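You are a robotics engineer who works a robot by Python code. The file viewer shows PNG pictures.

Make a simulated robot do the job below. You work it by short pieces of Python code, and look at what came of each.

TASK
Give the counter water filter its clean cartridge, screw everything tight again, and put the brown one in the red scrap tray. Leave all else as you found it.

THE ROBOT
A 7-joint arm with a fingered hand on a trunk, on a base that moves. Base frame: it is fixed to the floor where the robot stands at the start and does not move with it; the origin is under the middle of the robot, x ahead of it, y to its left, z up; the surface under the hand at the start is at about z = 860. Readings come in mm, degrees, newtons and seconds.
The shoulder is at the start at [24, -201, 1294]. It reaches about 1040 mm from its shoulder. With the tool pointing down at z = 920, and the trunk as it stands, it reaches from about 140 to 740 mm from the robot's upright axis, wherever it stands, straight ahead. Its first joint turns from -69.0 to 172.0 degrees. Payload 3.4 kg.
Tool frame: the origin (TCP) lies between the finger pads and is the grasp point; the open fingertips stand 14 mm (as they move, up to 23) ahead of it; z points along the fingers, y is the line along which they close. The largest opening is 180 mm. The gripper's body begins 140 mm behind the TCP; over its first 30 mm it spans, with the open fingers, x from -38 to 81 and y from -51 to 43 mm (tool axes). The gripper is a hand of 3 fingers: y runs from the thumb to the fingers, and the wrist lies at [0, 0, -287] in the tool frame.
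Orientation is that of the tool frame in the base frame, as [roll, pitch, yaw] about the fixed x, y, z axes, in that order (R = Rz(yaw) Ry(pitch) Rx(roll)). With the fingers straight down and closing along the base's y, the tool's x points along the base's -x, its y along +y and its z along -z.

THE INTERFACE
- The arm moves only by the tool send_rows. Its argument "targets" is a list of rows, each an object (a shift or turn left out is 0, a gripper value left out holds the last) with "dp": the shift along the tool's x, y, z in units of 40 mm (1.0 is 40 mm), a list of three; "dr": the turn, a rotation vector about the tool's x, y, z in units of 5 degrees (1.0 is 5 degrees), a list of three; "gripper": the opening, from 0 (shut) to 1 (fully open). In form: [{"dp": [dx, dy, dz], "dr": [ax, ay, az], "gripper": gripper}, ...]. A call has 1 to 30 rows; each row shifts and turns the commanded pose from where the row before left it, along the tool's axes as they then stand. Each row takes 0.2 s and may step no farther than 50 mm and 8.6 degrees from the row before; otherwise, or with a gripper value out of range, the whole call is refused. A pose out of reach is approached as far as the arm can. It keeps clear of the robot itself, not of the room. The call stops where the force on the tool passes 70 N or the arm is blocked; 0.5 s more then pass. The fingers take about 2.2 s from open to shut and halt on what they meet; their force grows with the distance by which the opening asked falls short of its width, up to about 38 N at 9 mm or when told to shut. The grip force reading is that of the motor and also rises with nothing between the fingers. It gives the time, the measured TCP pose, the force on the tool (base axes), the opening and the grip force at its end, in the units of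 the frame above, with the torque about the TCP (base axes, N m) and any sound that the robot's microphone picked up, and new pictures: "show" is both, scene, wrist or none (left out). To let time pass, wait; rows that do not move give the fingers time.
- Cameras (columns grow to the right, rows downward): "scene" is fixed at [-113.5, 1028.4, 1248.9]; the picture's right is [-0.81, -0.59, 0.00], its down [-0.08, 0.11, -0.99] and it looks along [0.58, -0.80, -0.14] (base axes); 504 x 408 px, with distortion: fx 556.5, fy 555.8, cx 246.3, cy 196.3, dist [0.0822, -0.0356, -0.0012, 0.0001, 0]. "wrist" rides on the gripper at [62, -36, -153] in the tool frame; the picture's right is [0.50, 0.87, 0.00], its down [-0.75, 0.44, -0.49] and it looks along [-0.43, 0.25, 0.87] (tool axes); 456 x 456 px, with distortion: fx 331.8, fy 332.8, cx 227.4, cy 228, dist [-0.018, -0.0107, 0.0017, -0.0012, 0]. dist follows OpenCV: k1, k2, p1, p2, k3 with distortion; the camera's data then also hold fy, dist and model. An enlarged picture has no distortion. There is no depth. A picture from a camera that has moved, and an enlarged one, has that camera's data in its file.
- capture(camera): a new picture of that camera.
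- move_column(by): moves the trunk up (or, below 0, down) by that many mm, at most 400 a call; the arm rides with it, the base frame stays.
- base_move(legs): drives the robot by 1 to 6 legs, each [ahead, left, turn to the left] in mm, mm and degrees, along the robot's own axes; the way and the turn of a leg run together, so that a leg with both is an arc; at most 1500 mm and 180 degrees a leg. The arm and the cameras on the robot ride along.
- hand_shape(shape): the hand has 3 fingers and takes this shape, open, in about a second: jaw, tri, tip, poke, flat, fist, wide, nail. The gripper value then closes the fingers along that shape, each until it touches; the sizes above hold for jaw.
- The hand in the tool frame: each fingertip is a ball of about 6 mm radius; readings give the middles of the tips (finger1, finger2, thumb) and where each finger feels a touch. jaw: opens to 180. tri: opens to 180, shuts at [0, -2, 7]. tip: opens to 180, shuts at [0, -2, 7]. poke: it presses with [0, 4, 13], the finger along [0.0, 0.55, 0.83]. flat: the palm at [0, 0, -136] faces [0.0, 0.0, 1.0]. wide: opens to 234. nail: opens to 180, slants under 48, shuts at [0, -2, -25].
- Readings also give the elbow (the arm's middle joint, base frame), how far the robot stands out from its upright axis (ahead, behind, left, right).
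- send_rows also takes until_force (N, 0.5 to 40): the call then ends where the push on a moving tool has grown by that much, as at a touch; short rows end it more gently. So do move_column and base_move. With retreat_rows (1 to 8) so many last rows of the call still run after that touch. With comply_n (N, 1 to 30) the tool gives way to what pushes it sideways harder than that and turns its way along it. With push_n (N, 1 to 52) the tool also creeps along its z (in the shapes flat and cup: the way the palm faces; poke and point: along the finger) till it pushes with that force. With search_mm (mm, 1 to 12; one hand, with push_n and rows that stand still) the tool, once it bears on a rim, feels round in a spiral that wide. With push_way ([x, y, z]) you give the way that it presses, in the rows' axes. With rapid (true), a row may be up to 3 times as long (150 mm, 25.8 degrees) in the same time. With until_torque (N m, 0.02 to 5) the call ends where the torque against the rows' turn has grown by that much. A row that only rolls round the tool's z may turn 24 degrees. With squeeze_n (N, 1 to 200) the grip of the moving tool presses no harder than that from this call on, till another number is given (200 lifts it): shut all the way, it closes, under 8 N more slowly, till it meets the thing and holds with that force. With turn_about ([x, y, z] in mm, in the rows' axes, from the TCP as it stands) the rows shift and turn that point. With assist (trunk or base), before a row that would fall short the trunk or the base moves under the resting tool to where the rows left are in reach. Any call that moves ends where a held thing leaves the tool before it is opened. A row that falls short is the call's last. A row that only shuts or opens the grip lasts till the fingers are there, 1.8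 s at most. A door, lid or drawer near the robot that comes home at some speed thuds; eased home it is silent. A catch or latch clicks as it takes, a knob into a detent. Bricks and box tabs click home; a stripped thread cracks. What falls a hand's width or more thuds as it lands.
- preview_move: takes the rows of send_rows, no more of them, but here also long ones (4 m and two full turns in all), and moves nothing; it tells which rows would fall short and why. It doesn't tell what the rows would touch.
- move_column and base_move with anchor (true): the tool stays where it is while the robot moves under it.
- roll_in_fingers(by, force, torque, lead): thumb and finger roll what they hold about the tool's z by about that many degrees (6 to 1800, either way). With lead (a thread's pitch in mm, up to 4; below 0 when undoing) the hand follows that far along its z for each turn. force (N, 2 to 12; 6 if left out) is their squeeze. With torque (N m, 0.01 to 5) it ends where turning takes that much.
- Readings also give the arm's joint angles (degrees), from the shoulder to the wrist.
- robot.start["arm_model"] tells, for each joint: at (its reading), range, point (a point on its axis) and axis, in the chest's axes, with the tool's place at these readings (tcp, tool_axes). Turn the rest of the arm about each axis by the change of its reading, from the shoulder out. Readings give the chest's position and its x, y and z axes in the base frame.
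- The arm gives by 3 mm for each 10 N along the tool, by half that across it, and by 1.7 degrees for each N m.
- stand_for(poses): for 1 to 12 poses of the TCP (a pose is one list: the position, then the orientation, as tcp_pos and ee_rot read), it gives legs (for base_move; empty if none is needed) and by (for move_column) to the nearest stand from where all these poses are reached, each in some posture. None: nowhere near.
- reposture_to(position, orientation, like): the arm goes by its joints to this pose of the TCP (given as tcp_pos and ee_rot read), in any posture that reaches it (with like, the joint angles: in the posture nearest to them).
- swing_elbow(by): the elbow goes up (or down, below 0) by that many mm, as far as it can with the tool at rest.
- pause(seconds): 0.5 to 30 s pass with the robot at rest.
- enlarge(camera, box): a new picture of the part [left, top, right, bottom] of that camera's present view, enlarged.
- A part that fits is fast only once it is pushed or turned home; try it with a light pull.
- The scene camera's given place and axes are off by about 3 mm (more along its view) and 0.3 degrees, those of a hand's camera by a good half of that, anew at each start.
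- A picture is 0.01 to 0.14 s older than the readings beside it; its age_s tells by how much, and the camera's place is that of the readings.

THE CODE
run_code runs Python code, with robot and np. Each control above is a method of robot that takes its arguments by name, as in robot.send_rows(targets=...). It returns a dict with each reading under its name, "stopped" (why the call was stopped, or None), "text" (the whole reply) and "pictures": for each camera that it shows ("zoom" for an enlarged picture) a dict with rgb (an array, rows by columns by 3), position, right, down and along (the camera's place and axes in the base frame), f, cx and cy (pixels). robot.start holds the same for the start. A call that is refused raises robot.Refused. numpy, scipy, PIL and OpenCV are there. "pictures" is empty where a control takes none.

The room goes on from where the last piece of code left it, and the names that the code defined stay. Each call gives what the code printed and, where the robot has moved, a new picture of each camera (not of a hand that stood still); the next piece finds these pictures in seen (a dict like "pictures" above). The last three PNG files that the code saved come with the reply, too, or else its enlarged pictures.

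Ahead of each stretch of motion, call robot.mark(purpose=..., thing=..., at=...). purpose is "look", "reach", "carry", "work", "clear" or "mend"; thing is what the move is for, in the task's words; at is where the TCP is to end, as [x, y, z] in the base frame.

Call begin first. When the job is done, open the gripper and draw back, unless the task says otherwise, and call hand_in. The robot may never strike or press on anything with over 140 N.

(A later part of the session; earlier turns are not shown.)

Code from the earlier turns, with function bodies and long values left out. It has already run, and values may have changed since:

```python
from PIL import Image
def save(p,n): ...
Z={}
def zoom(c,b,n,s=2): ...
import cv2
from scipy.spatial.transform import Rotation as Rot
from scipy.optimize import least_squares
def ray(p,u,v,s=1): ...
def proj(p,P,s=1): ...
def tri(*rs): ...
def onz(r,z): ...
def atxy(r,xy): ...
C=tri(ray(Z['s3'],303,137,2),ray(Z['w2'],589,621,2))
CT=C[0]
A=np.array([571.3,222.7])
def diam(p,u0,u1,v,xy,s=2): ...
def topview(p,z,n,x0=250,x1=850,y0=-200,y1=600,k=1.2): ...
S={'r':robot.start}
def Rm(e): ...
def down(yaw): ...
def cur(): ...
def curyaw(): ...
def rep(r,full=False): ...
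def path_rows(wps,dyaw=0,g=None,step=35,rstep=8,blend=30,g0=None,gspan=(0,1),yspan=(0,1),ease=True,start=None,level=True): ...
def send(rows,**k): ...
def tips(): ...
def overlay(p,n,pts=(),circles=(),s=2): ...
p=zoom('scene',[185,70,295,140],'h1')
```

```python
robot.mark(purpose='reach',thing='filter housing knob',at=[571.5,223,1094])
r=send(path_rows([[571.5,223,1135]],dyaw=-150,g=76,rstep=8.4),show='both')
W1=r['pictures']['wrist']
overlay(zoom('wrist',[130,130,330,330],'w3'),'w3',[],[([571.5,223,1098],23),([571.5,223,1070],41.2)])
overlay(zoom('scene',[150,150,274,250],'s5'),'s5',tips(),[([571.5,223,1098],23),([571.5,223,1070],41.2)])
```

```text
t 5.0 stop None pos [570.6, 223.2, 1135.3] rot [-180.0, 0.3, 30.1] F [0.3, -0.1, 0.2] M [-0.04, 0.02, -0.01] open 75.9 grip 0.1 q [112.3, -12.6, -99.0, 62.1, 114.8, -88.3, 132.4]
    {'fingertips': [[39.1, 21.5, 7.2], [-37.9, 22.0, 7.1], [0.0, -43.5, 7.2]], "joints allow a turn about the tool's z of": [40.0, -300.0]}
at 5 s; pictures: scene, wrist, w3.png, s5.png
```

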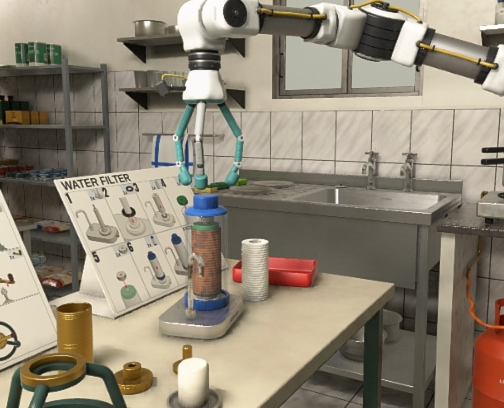

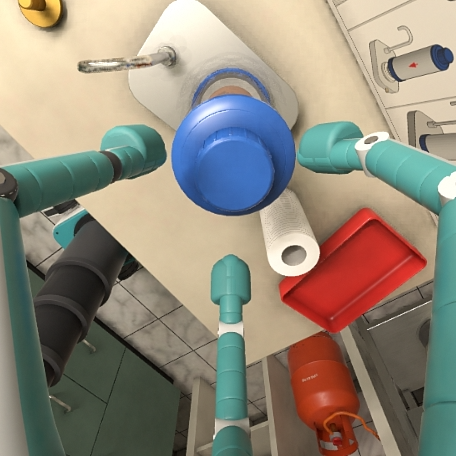

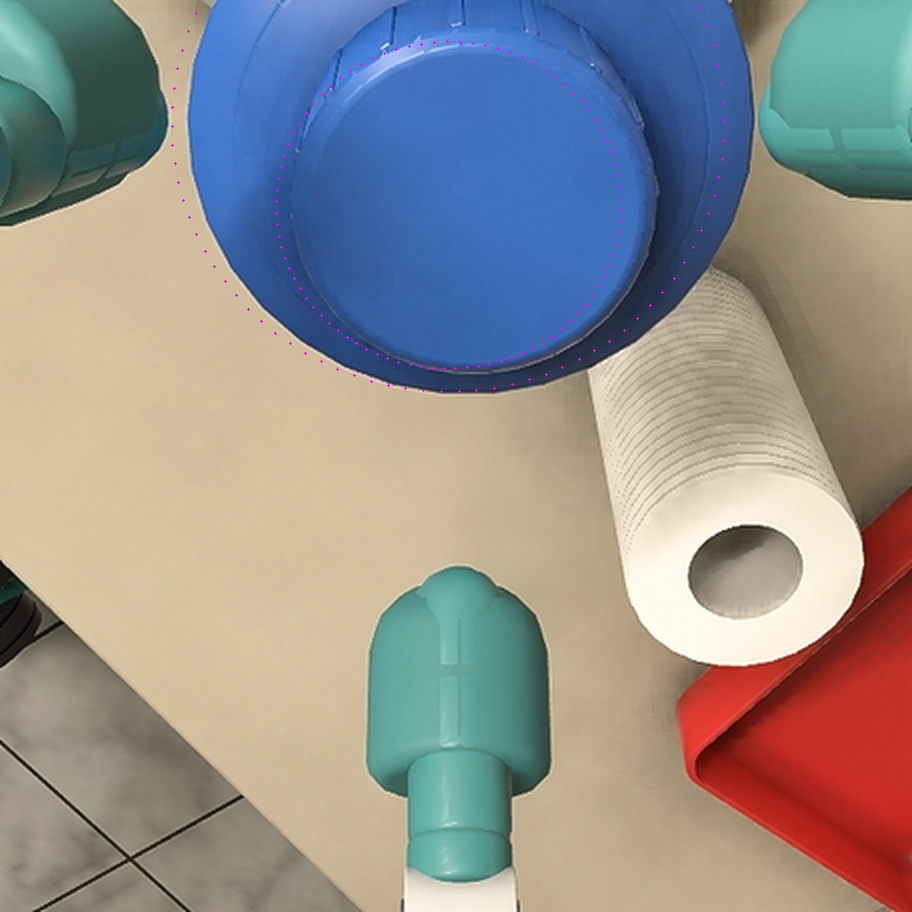

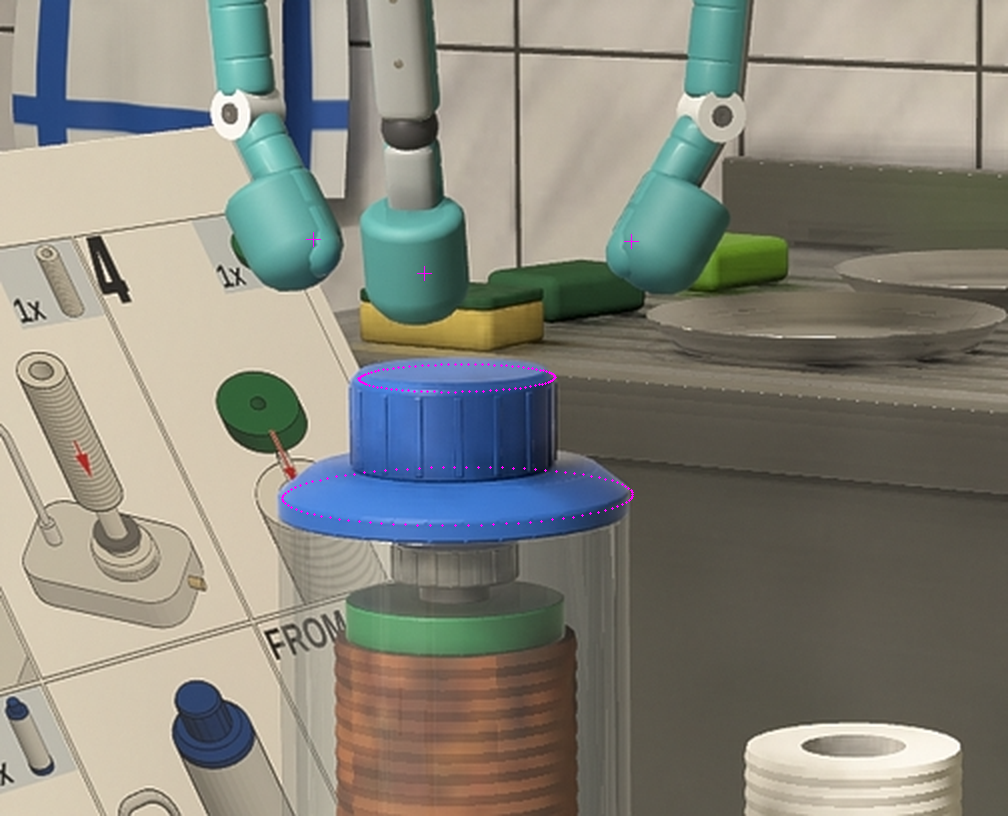

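```python
from scipy.ndimage import map_coordinates, gaussian_filter
def tagw(p):
    p=dict(p); p['tp'],p['tR']=cur(); p['cam']='wrist'; return p
for n in ['w1','w2']:
    Z[n]=dict(Z[n],tp=np.array(robot.start['tcp_pos']),tR=Rm(robot.start['ee_rot']),cam='wrist')
for n in ['s1','s2','s3','s4','s5','h1']: Z[n]=dict(Z[n],cam='scene')
def zoom(c,b,n,s=2,sv=True):
    r=robot.enlarge(camera=c,box=[int(round(x)) for x in b]); p=dict(r['pictures']['zoom'],cam=c)
    if c=='wrist': p['tp'],p['tR']=cur()
    Z[n]=p
    if sv:
        im=Image.fromarray(np.asarray(p['rgb']).astype(np.uint8)); im.resize((im.width*s,im.height*s),Image.LANCZOS).save(n+'.png')
    return p
zoom('wrist',[160,80,310,230],'w4');zoom('wrist',[250,200,340,290],'w5');zoom('wrist',[90,100,380,390],'w6')
```

```text
at 5 s; pictures: w4.png, w5.png, w6.png
```

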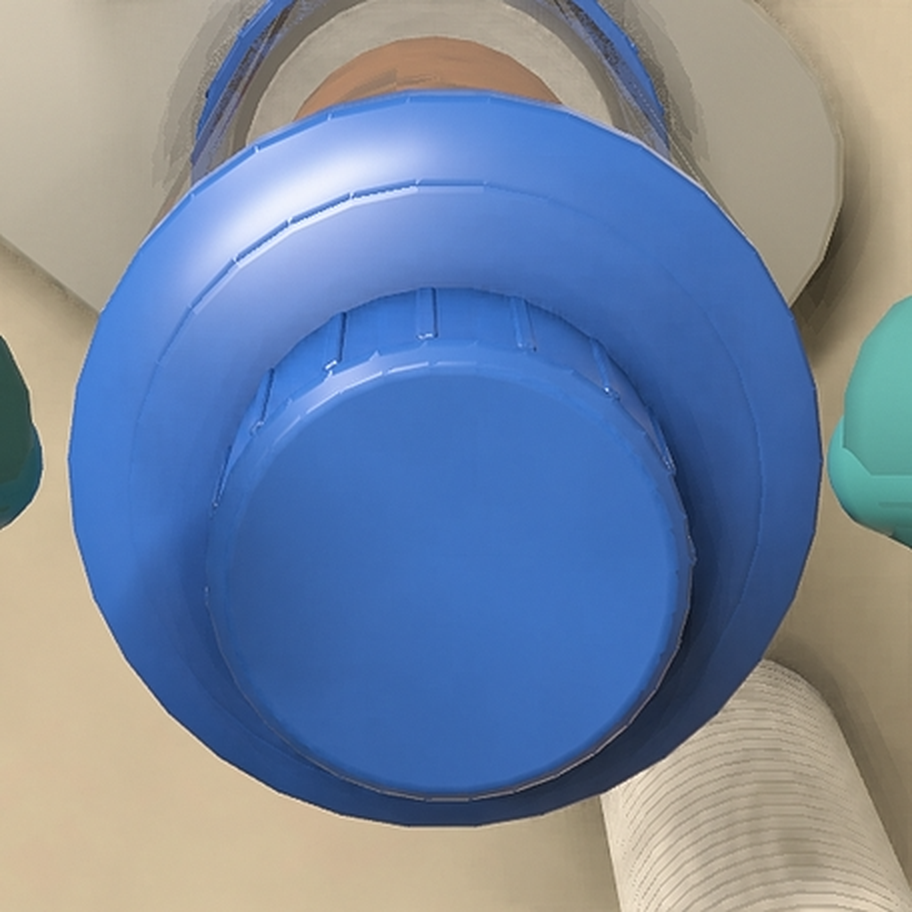

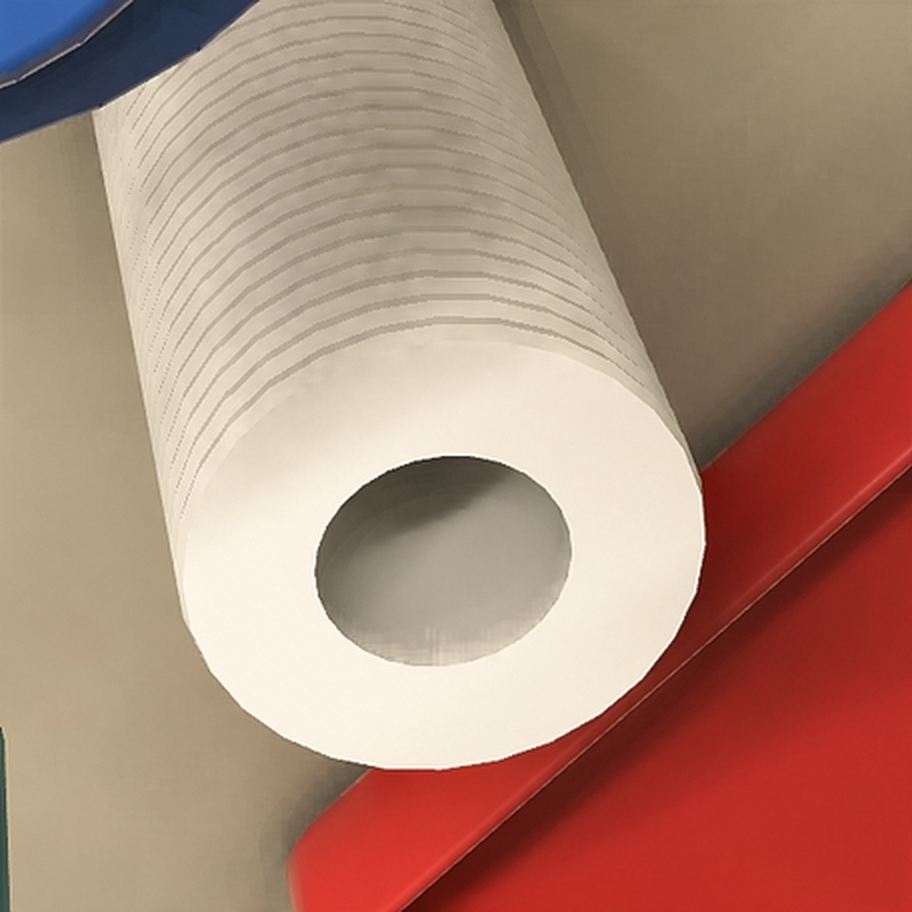

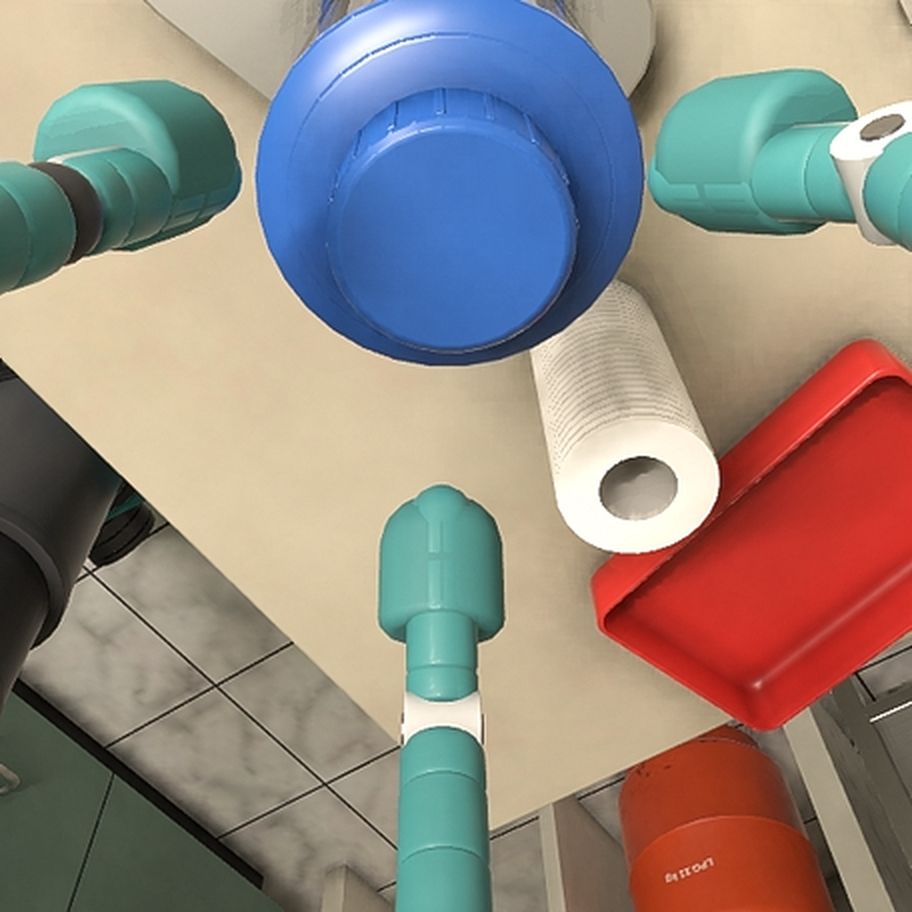

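```python
CAL={'wrist':np.zeros(6),'scene':np.zeros(6)}
def fix(p,cal=None):
    cal=cal or CAL; c=cal[p['cam']]; q=dict(p)
    if p['cam']=='wrist': dR=Rot.from_rotvec(p['tR'].apply(c[3:]),degrees=True); dt=p['tR'].apply(c[:3])
    else: dR=Rot.from_rotvec(c[3:],degrees=True); dt=c[:3]
    q['position']=np.array(p['position'])+dt
    for k in('right','down','along'): q[k]=dR.apply(p[k])
    return q
def edges(p,c,r,w=8,a0=0,a1=360,n=60,ch=None,sign=0):
    """edge pixels (1x) near a projected level circle"""
    im=np.asarray(p['rgb']).astype(float)
    ims=[gaussian_filter(im[...,k],.8) for k in range(3)] if ch is None else [gaussian_filter(ch(im),.8)]
    t=np.radians(np.linspace(a0,a1,n,endpoint=False)); q=fix(p)
    f=lambda t:proj(q,np.c_[c[0]+r*np.cos(t),c[1]+r*np.sin(t),np.full(len(t),c[2])])
    uv=f(t); tg=f(t+.01)-f(t-.01); nn=np.c_[tg[:,1],-tg[:,0]]; nn/=np.linalg.norm(nn,axis=1)[:,None]
    cc=proj(q,c)[0]; nn*=np.sign(((uv-cc)*nn).sum(1))[:,None]
    s=np.arange(-w,w+.01,.25); out=[]
    for a,b in zip(uv,nn):
        L=a+s[:,None]*b
        if L.min()<1 or L[:,0].max()>im.shape[1]-2 or L[:,1].max()>im.shape[0]-2: continue
        G=[np.gradient(map_coordinates(I,[L[:,1],L[:,0]],order=3,prefilter=False)) for I in ims]
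        g=np.sqrt(sum(x**2 for x in G)) if sign==0 else sign*sum(G)
        i=np.argmax(g)
        if 0<i<len(s)-1: out.append(L[i])
    return np.array(out)
def cres(q,uv,c,r):
    """pixel distance of edge points to a level circle"""
    d=q['along']+((uv[:,:1]-q['cx'])/q['f'])*q['right']+((uv[:,1:]-q['cy'])/q['f'])*q['down']
    P=q['position']+d*((c[2]-q['position'][2])/d[:,2])[:,None]
    v=P[:,:2]-np.array(c[:2]); t=np.arctan2(v[:,1],v[:,0])
    f=lambda t:proj(q,np.c_[c[0]+r*np.cos(t),c[1]+r*np.sin(t),np.full(len(t),c[2])])
    a=f(t); tg=f(t+.01)-f(t-.01); tg/=np.linalg.norm(tg,axis=1)[:,None]
    return (uv-a)[:,0]*tg[:,1]-(uv-a)[:,1]*tg[:,0]
def fitc(p,c,r,w=8,**k):
    c=np.array(c,float)
    for ww in (w,max(3,w/3)):
        uv=edges(p,c,r,ww,**k); q=fix(p)
        s=least_squares(lambda x:cres(q,uv,[x[0],x[1],c[2]],x[2]),[c[0],c[1],r],loss='cauchy',f_scale=.7); c[:2]=s.x[:2]; r=s.x[2]
    return c,r,uv,float(np.median(abs(s.fun)))
blue=lambda im:im[...,2]-im[...,0]
E={}
for n,z in(('w2',984),('w5',984),('s3',982)):
    c0=onz(ray(Z[n],*{'w2':(589,621),'w5':(443,561),'s3':(303,137)}[n],2),z)
    c,r,uv,e=fitc(Z[n],c0,14,w=5,sign=1); E[n]=uv; print(n,c.round(1),round(r,2),e)
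for n,uv0 in(('w1',(325,595)),('w4',(445,470))):
    c0=onz(ray(Z[n],*uv0,2),1072)
    c,r,uv,e=fitc(Z[n],c0,41.5,w=12,ch=blue,sign=-1); E[n]=uv; print(n,c.round(1),round(r,2),e)
TIP1=tips()
def sil(q,uv,xy,z0,z1,r):
    a=cres(q,uv,[xy[0],xy[1],z1],r); b=cres(q,uv,[xy[0],xy[1],z0],r)
    cc=proj(q,[xy[0],xy[1],z1]); sg=-np.sign(cres(q,cc+1e-3,[xy[0],xy[1],z1],r))[0]
    return np.minimum(a*sg,b*sg)
h=lambda u,v:np.array([(u+.5)/2-.5,(v+.5)/2-.5])
def res0(x):
    cal={'wrist':x[:6],'scene':x[6:12]}; ax=x[12:14]; zl,rl,zk=x[14:17]; ch=x[17:20]; rh=x[20]
    R=[x[:3]/1.7,x[3:6]/.18,x[6:9]/3,x[9:12]/.3]
    for n in('w2','w5','s3'): R.append(cres(fix(Z[n],cal),E[n],ch,rh)/3)
    for n in('w1','w4'): R.append(sil(fix(Z[n],cal),E[n],ax,zl-4.4,zl,rl)/3)
    q=fix(Z['s1'],cal); rt=np.array(q['right'])
    for P,uv in[([*ax,zk],(489,126)),(np.r_[ax,zl]-rt*rl,(232,301)),(np.r_[ax,zl]+rt*rl,(749,301))]: R.append((proj(q,P)[0]-h(*uv))/1.5)
    R.append((proj(fix(Z['w1'],cal),[*ax,zk])[0]-h(320,668))/2)
    R.append((proj(fix(Z['w4'],cal),[*ax,zk])[0]-h(454,590))/4)
    q=fix(Z['w6'],cal); U=proj(q,TIP1); 
    for uv in[(441,518),(203,172),(686,175)]: i=np.argmin(np.linalg.norm(U-h(*uv),axis=1)); R.append((U[i]-h(*uv))/2.5)
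    q=fix(Z['s5'],cal); U=proj(q,TIP1)
    for uv in[(317,254),(632,256)]: i=np.argmin(np.linalg.norm(U-h(*uv),axis=1)); R.append((U[i]-h(*uv))/3)
    return np.concatenate(R)
s=least_squares(res0,np.r_[np.zeros(12),571.5,223,1072,41.2,1099,563.5,69,983,14],loss='soft_l1'); x=s.x
np.set_printoptions(suppress=True,precision=2,linewidth=160)
print(x[:6],x[6:12],x[12:]); print(np.sqrt(np.diag(np.linalg.inv(s.jac.T@s.jac)))); print(s.fun[-20:])
```

```text
w2 [561.2  68.3 984. ] 13.91 0.028458524551183507
w5 [567.2  69.1 984. ] 13.97 0.05477350238803995
s3 [565.6  69.3 982. ] 13.8 0.022417146383548144
w1 [ 569.3  221.8 1072. ] 41.48 0.21546297618779028
w4 [ 575.   222.5 1072. ] 41.72 0.2535423009924468
[-1.6  -0.67  0.94 -0.07 -0.33 -0.1 ] [ 0.21 -0.08 -0.05 -0.25  0.06 -0.01] [ 572.64  221.81 1073.62   41.22 1101.91  564.69   68.79  985.81   13.89]
[0.91 0.54 1.2  0.08 0.15 0.19 2.75 2.63 2.62 0.18 0.2  0.14 0.26 0.24 0.98 0.22 1.05 0.46 0.59 1.32 0.1 ]
[ 0.14  0.18  0.44  0.16 -0.38  0.15  0.16  1.11 -0.76 -0.13 -0.62 -1.04 -0.53 -0.03 -0.6  -2.09 -1.07 -0.46 -0.47 -0.37]
at 5 s; pictures: none, as the robot has not moved
```

```python
CAL['wrist']=x[:6].copy();CAL['scene']=x[6:12].copy(); AX=x[12:14].copy(); CLEAN=x[17:20].copy()
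r=send(path_rows([[*AX,1100]],dyaw=-30,g=66,rstep=8.4)+[{'gripper':0}])
p=zoom('scene',[150,150,274,250],'s6')
```

```text
t 7.8 stop None pos [573.4, 222.5, 1099.2] rot [-179.8, -0.5, 0.1] F [-1.0, 1.4, 0.2] M [-0.09, -0.06, 0.08] open 43.7 grip 38.1 q [112.0, -12.2, -104.5, 65.5, 116.3, -82.1, 163.1]
    {'fingertips': [[22.7, 13.9, 6.5], [-21.4, 14.0, 7.1], [0.8, -27.0, 5.7]], 'touch': [[19.7, 13.2, 6.9], [-19.2, 11.2, 7.1], [0.4, -24.0, 5.9]], "joints allow a turn about the tool's z of": [10.0, -330.0]}
at 8 s; pictures: scene, wrist, s6.png
```

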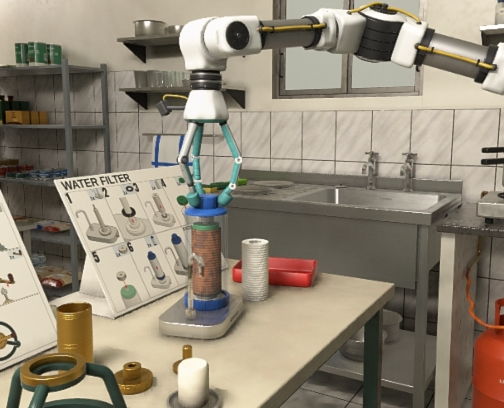

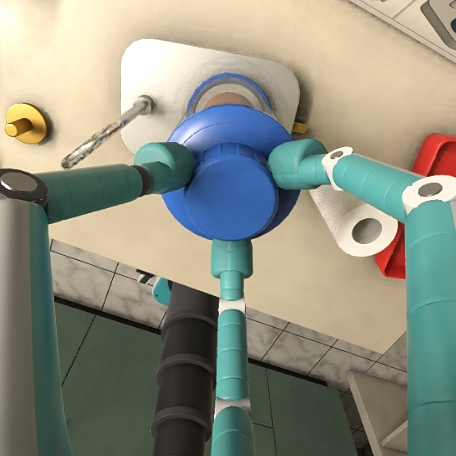

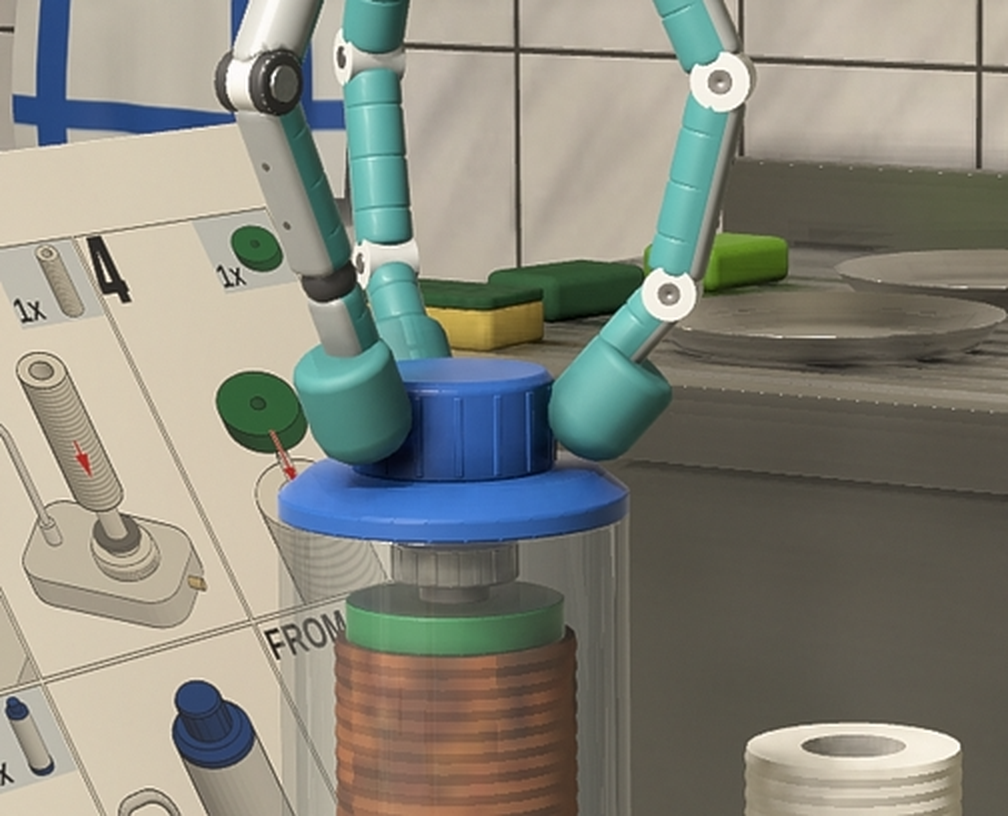

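```python
robot.mark(purpose='work',thing='filter housing (unscrew)',at=[*AX,1100])
def roll(deg,dz=0,step=20,g=None):
    """deg>0: anticlockwise seen from above; dz>0: up"""
    n=int(np.ceil(abs(deg)/step-1e-9)); rows=[{'dp':[0,0,-dz/n/40],'dr':[0,0,-deg/n/5]} for _ in range(n)]
    if g is not None:
        for r_ in rows: r_['gripper']=g/180
    return rows
for d in (5,7,12):
    r=send(roll(d,step=4),until_torque=2.0)
    if r['stopped']: break
zoom('scene',[150,265,255,350],'s7');zoom('scene',[165,185,249,253],'s8')
```

```text
t 8.7 stop None pos [573.9, 221.0, 1099.1] rot [179.8, -0.3, 4.6] F [1.1, 1.1, 0.0] M [-0.04, 0.05, -0.18] open 44.0 grip 38.5 q [111.4, -12.3, -103.8, 65.0, 115.5, -82.9, 158.6]
    {'fingertips': [[21.1, 14.7, 7.2], [-23.1, 11.5, 5.8], [0.8, -27.0, 5.7]], 'touch': [[18.2, 15.0, 5.6], [-21.2, 9.6, 7.3], [0.1, -24.0, 6.0]], "joints allow a turn about the tool's z of": [30.0, -330.0]}
t 9.6 stop None pos [574.2, 221.4, 1099.1] rot [179.9, -0.1, 11.2] F [3.2, 0.2, -0.7] M [-0.03, 0.02, -0.42] open 44.0 grip 38.0 q [110.7, -12.3, -102.7, 64.6, 114.6, -83.7, 152.0]
    {'fingertips': [[19.9, 16.5, 5.7], [-24.1, 10.8, 6.9], [0.8, -27.0, 5.7]], 'touch': [[18.9, 13.6, 6.2], [-22.3, 10.8, 7.3], [0.4, -24.3, 5.6]], "joints allow a turn about the tool's z of": [30.0, -320.0]}
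t 10.9 stop None pos [569.3, 224.1, 1099.7] rot [-179.7, 0.0, 24.4] F [-2.2, -4.5, 0.1] M [0.38, 0.42, -0.11] open 27.2 grip 38.2 q [110.2, -12.0, -102.0, 65.1, 114.1, -83.9, 139.4]
    {'fingertips': [[6.0, -26.1, -7.5], [18.2, 30.4, -3.8], [-0.2, -13.1, 0.4]], 'touch': [None, [17.6, 28.2, -2.8], [2.4, -16.4, -3.0]], "joints allow a turn about the tool's z of": [40.0, -310.0]}
at 11 s; pictures: scene, wrist, s7.png, s8.png
```

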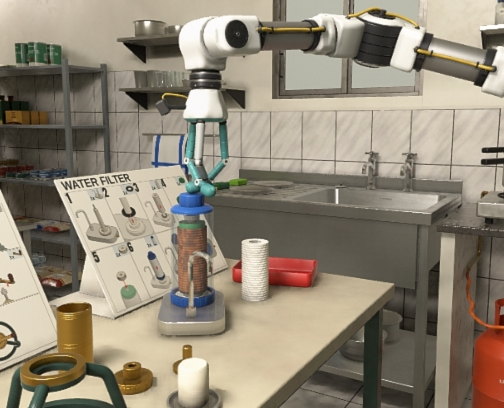

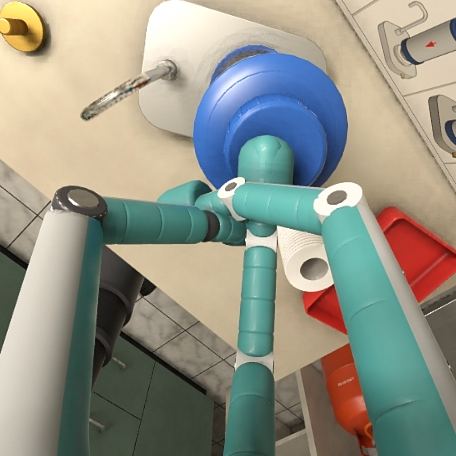

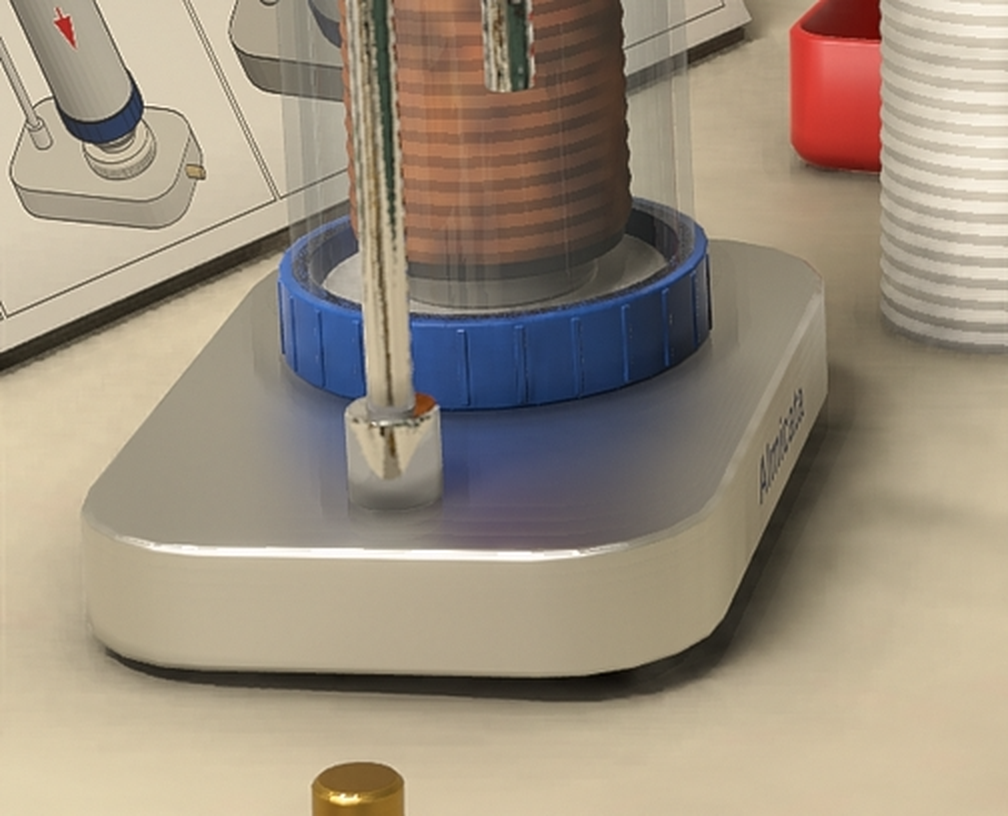

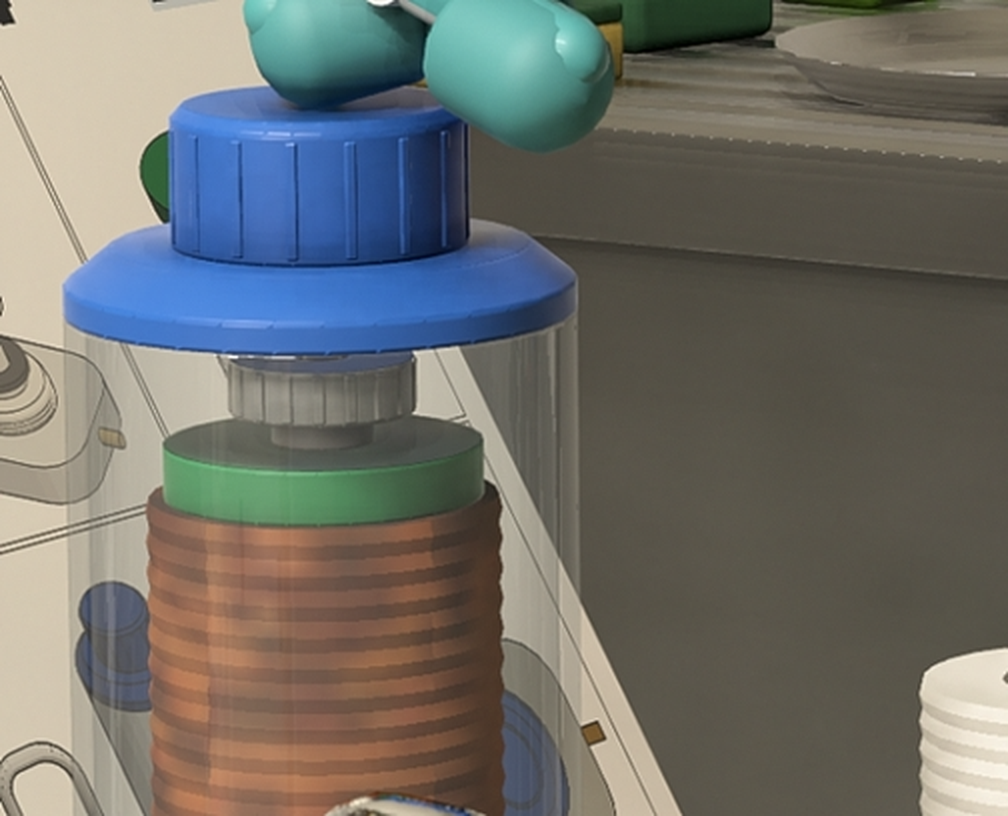

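```python
print(tips())
zoom('scene',[150,130,260,219],'s9');zoom('wrist',[140,40,360,260],'w7');zoom('scene',[100,160,330,346],'s10')
print(tri(ray(fix(Z['s8']),318,108,2),ray(fix(dict(seen['wrist'],cam='wrist',tp=cur()[0],tR=cur()[1])),275,150)))
```

```text
[[ 564.    250.31 1107.34]
 [ 598.44  203.92 1103.34]
 [ 563.71  235.95 1099.37]]
(array([ 601.8,  232.3, 1103.2]), [1.6, 1.6])
at 11 s; pictures: s9.png, w7.png, s10.png
```

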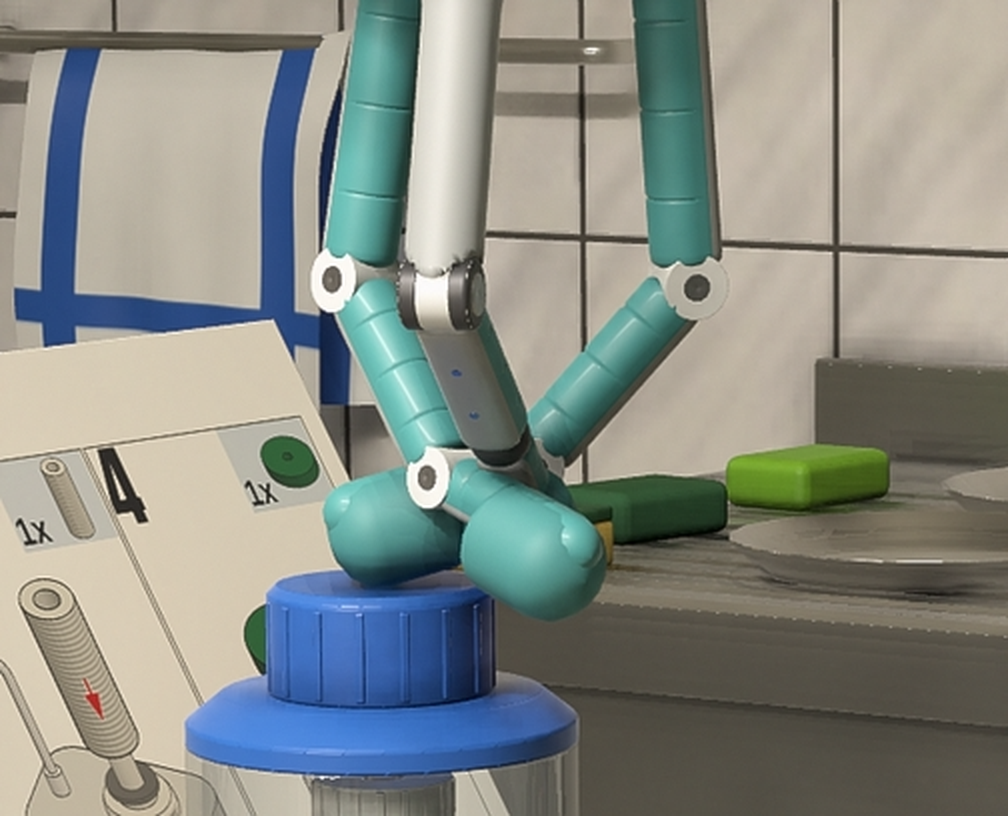

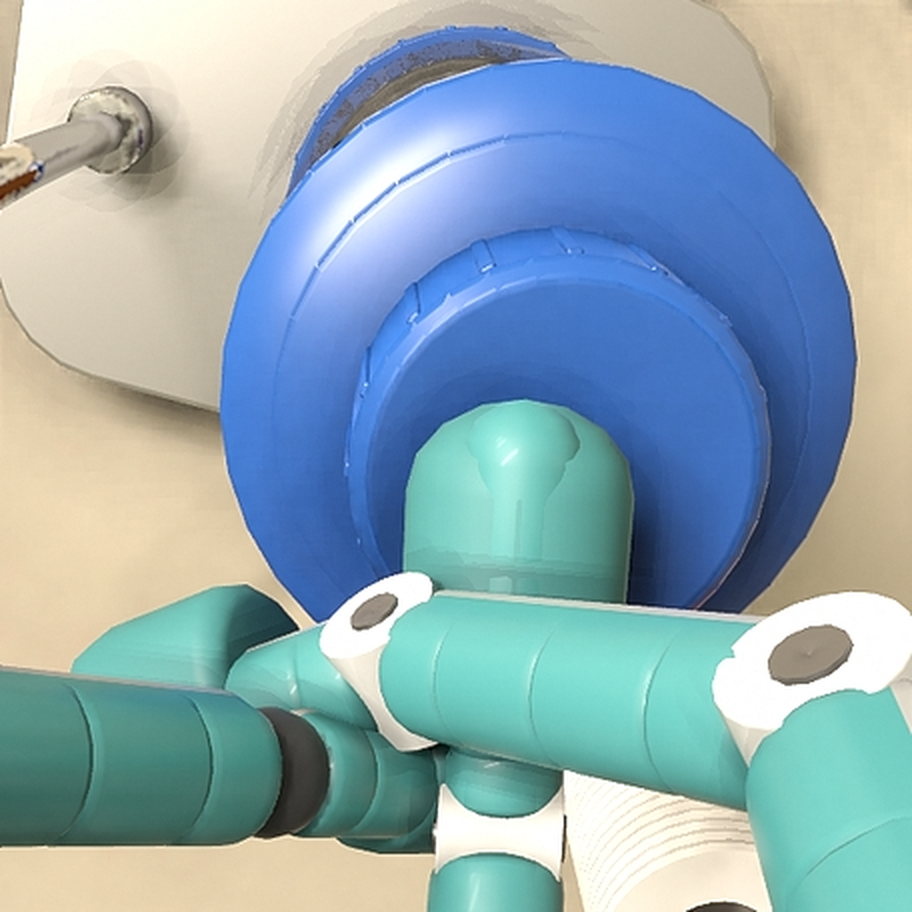

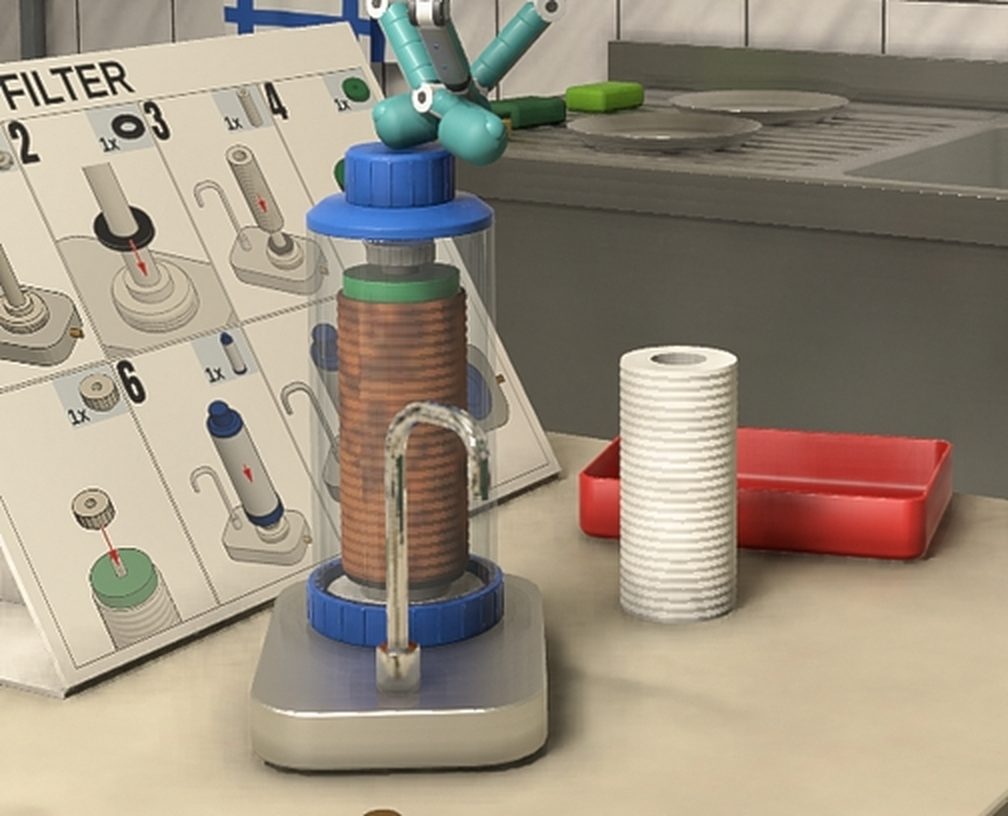

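```python
r=robot.capture(camera='wrist'); print(r['text']); print(r.keys())
if 'tcp_pos' not in r: r=robot.pause(seconds=0.5)
rep(r,True); print(tips())
```

```text
taken
dict_keys(['stopped', 'text', 'taken', 'pictures'])
t 12.0 stop None pos [574.0, 224.2, 1106.6] rot [-179.9, -0.8, 24.2] F [2.5, 1.4, 11.4] M [0.16, -0.22, 0.01] open 0.0 grip 37.9 q [110.7, -12.0, -101.8, 64.7, 113.8, -84.0, 139.4]
    {'mean force': [1.29, 1.08, 5.39], 'fingertips': [[-3.1, -18.2, 0.9], [22.3, -1.1, -3.6], [0.1, 6.5, 2.7]], 'touch': [None, [18.4, -4.4, -1.0], None]}
clock: 12.0
tcp_pos: [574.0, 224.2, 1106.6]
ee_rot: [-179.9, -0.8, 24.2]
contact_force: [2.5, 1.4, 11.4]
mean force: [1.29, 1.08, 5.39]
moment: [0.16, -0.22, 0.01]
opening: 0.0
gripper_force: 37.9
shape: jaw
fingertips: [[-3.1, -18.2, 0.9], [22.3, -1.1, -3.6], [0.1, 6.5, 2.7]]
touch: [-, [18.4, -4.4, -1.0], -]
joint angles: [110.7, -12.0, -101.8, 64.7, 113.8, -84.0, 139.4]
elbow: [373.8, -88.1, 1414.1]
trunk travel left (down, up): [-400.0, 142.0]
robot x, y, heading: [-1.5, -0.9, 0.1]
stands out: [636.0, 260.0, 306.0, 271.0]
chest position: [7.0, -0.1, 1294.5]
chest axes: [[0.9999, 0.0001, -0.0169], [-0.0001, 1.0, 0.0004], [0.0169, -0.0004, 0.9999]]
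[[ 563.72  239.54 1105.69]
 [ 593.84  234.32 1110.51]
 [ 576.79  218.33 1103.89]]
at 12 s; pictures: scene, wrist
```

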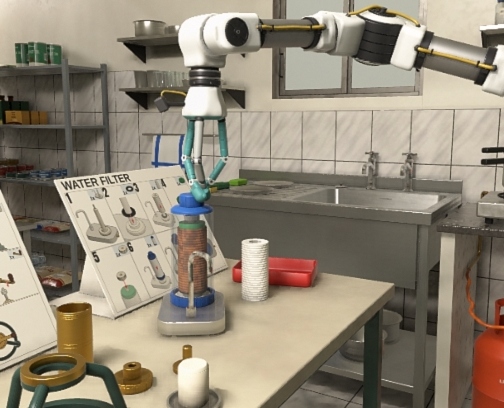

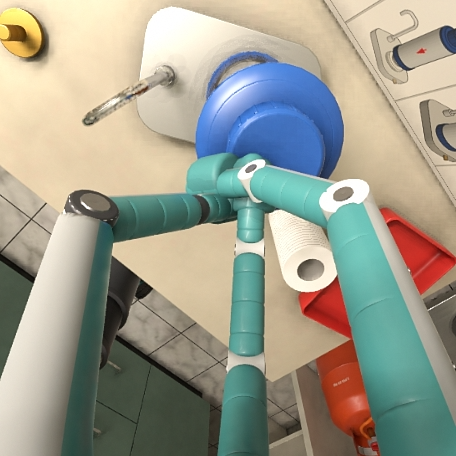

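```python
robot.mark(purpose='mend',thing='filter housing knob (slipped grip)',at=[585,226,1145])
r=send([{'dp':[0,0,-.15]},{'dp':[0,0,-.25]},{'dp':[0,0,-.3],'gripper':.1},{'dp':[0,0,-.3],'gripper':.3},{'dp':[0,0,-.1],'gripper':.6},{'gripper':.6}],show='both')
zoom('scene',[150,265,255,350],'s7');zoom('scene',[165,185,249,253],'s8');zoom('wrist',[70,0,370,300],'w7')
```

```text
t 13.8 stop None pos [572.1, 221.2, 1143.7] rot [-180.0, -0.2, 24.2] F [0.1, 0.0, -0.4] M [-0.01, 0.0, -0.02] open 69.8 grip 0.0 q [112.9, -12.4, -98.9, 62.1, 115.1, -88.4, 138.3]
    {'fingertips': [[34.7, 20.0, 6.6], [-35.6, 20.1, 6.9], [0.1, -42.3, 6.9]], "joints allow a turn about the tool's z of": [50.0, -310.0]}
at 14 s; pictures: scene, wrist, s7.png, s8.png, w7.png
```

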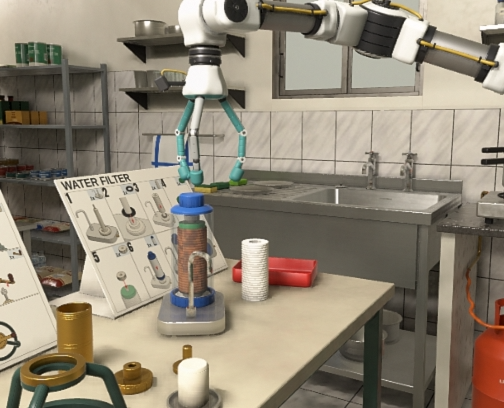

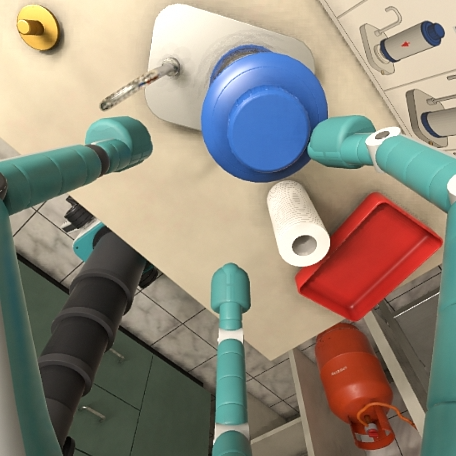

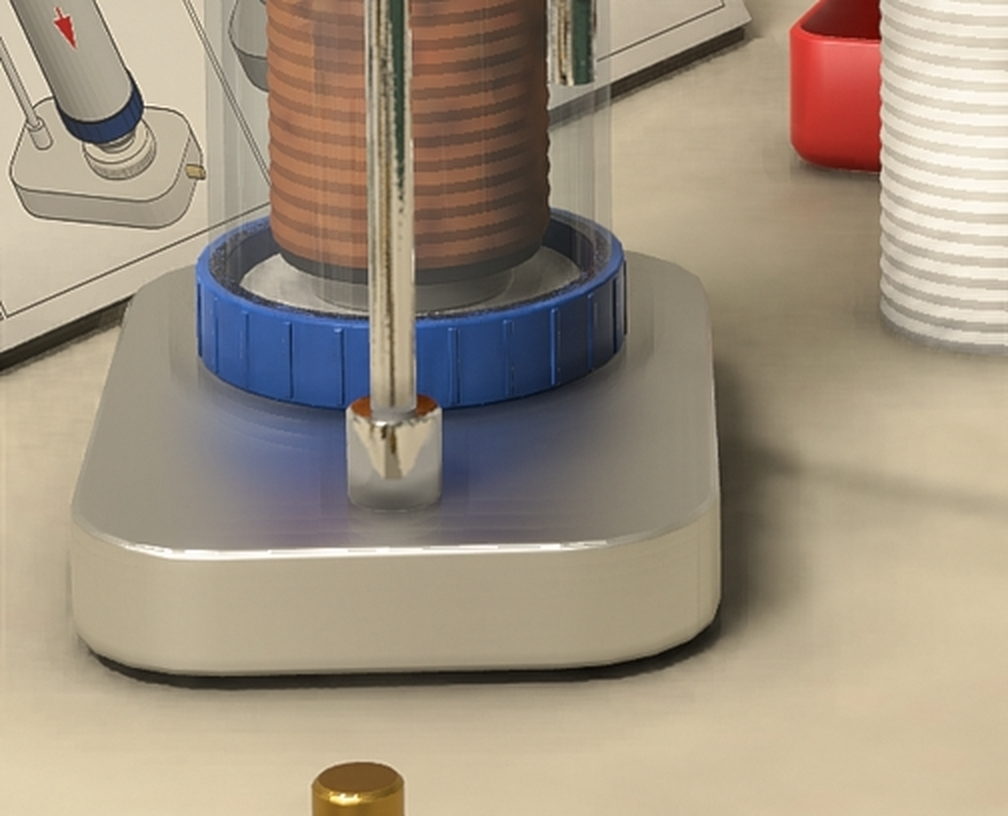

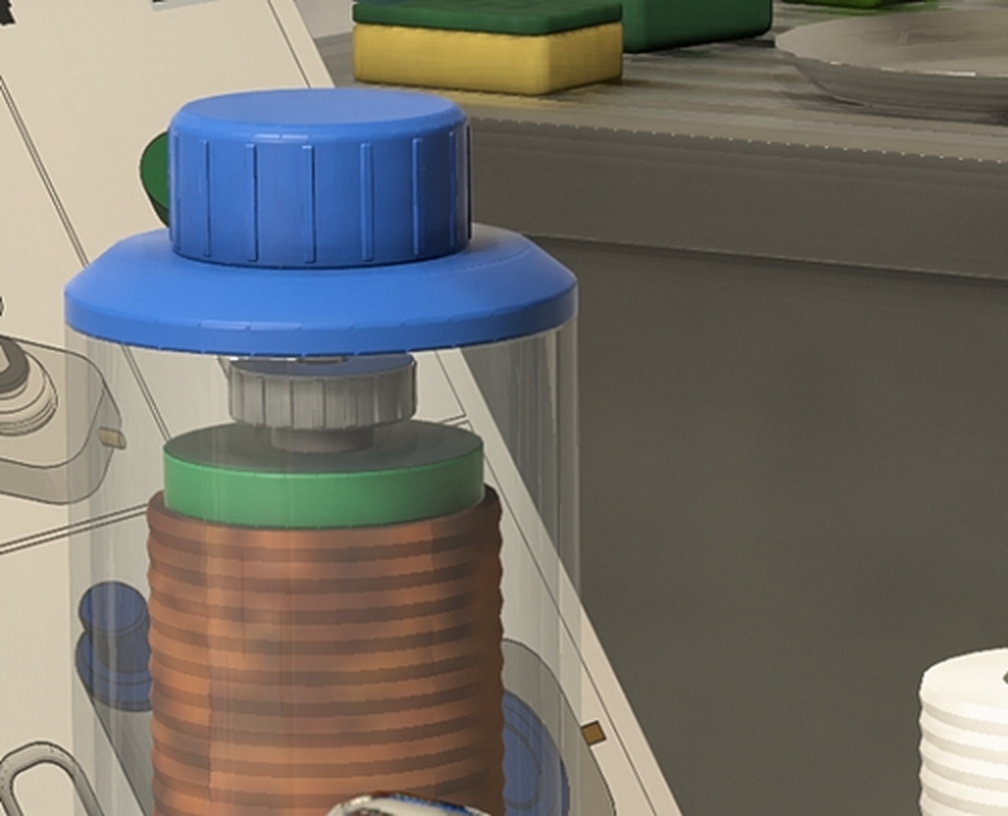

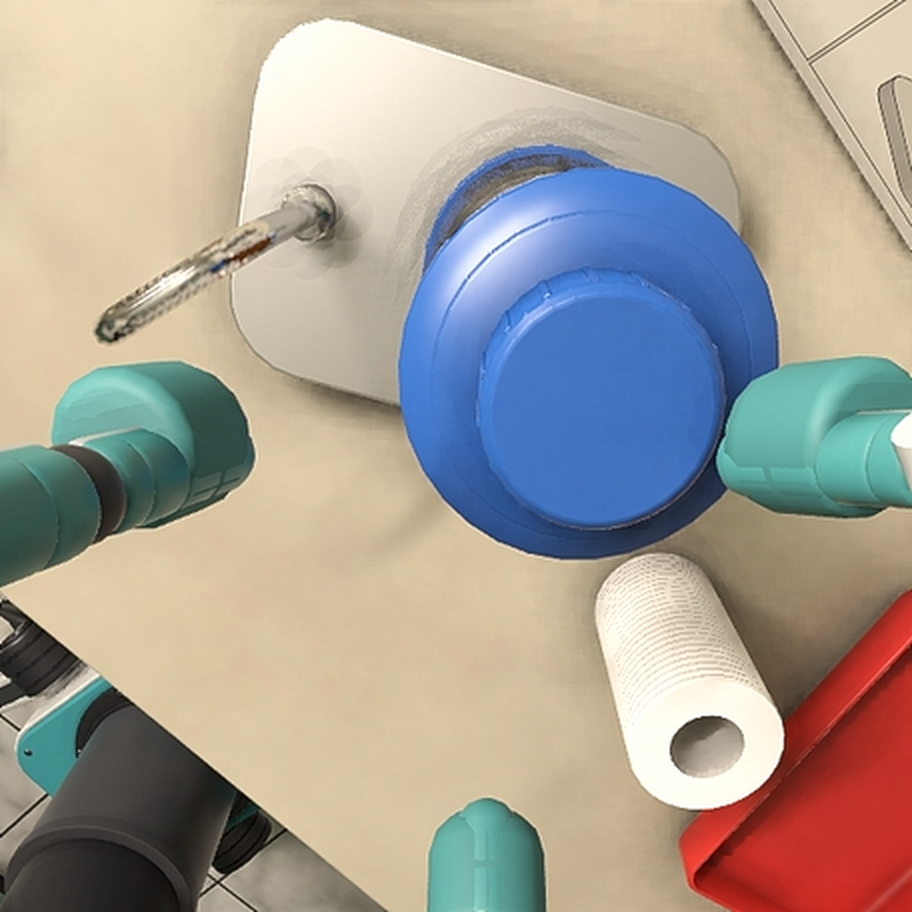

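```python
def lidfit(p,uv0,z=1073.6,w=12):
    c0=onz(ray(fix(p),*uv0,2),z); c,r,uv,e=fitc(p,c0,41.5,w=w,ch=blue,sign=-1)
    q=fix(p); s=least_squares(lambda x:sil(q,uv,x,z-4.4,z,41.22),c[:2],loss='cauchy',f_scale=.5); return s.x,np.median(abs(s.fun))
AX0=AX.copy(); AX,e=lidfit(Z['w7'],(590,365)); print('axis',AX,e,'shift',AX-AX0)
sp0=tri(ray(fix(Z['s2']),389,424,2),ray(fix(Z['w1']),625,399,2)); sp=tri(ray(fix(Z['s7']),394,410,2),ray(fix(Z['w7']),303,212,2)); print(sp0,sp)
ang=lambda v:np.degrees(np.arctan2(v[1],v[0]))
print('foot yaw',ang(sp0[0][:2]-AX0),ang(sp[0][:2]-AX))
def ribs(p,us,v,ax,r):
    out=[]
    for u in us:
        o,d=ray(fix(p),u,v,2); a=o[:2]-ax; dd=d[:2]; b=a@dd/(dd@dd); t=-b-np.sqrt(max(0,b*b-(a@a-r*r)/(dd@dd))); out.append(ang(a+t*dd))
    return np.array(out)
print('knob0',ribs(Z['s1'],[388,440,499,556,603],215,AX0,24.2)%22.5)
print('knob1',ribs(Z['s8'],[206,252,309,367,419],200,AX,24.2)%22.5)
print('ring0',ribs(Z['s2'],[473,531,588,641,689],385,AX0,44.2)%15)
print('ring1',ribs(Z['s7'],[243,287,339,453,508,556],360,AX,44.2)%15)
topview(fix(dict(seen['wrist'],cam='wrist',tp=cur()[0],tR=cur()[1])),886,'t3',450,750,50,400,2.5)
topview(fix(dict(robot.start['pictures']['wrist'],cam='wrist',tp=Z['w1']['tp'],tR=Z['w1']['tR'])),886,'t4',450,750,50,400,2.5)
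```

```text
axis [602.8  229.72] 0.12153115421795185 shift [30.16  7.91]
(array([541. , 302.6, 905.8]), [0.5, 0.5]) (array([546.1, 297.7, 906.1]), [1.0, 1.0])
foot yaw 111.38659137277594 129.83144131858958
knob0 [21.77 21.73 21.34 20.77 20.33]
knob1 [18.91 17.62 17.08 16.59 17.19]
ring0 [7.72 7.72 7.27 6.65 6.74]
ring1 [10.    9.99  9.76  9.28  9.44  9.99]
at 14 s; pictures: t3.png, t4.png
```

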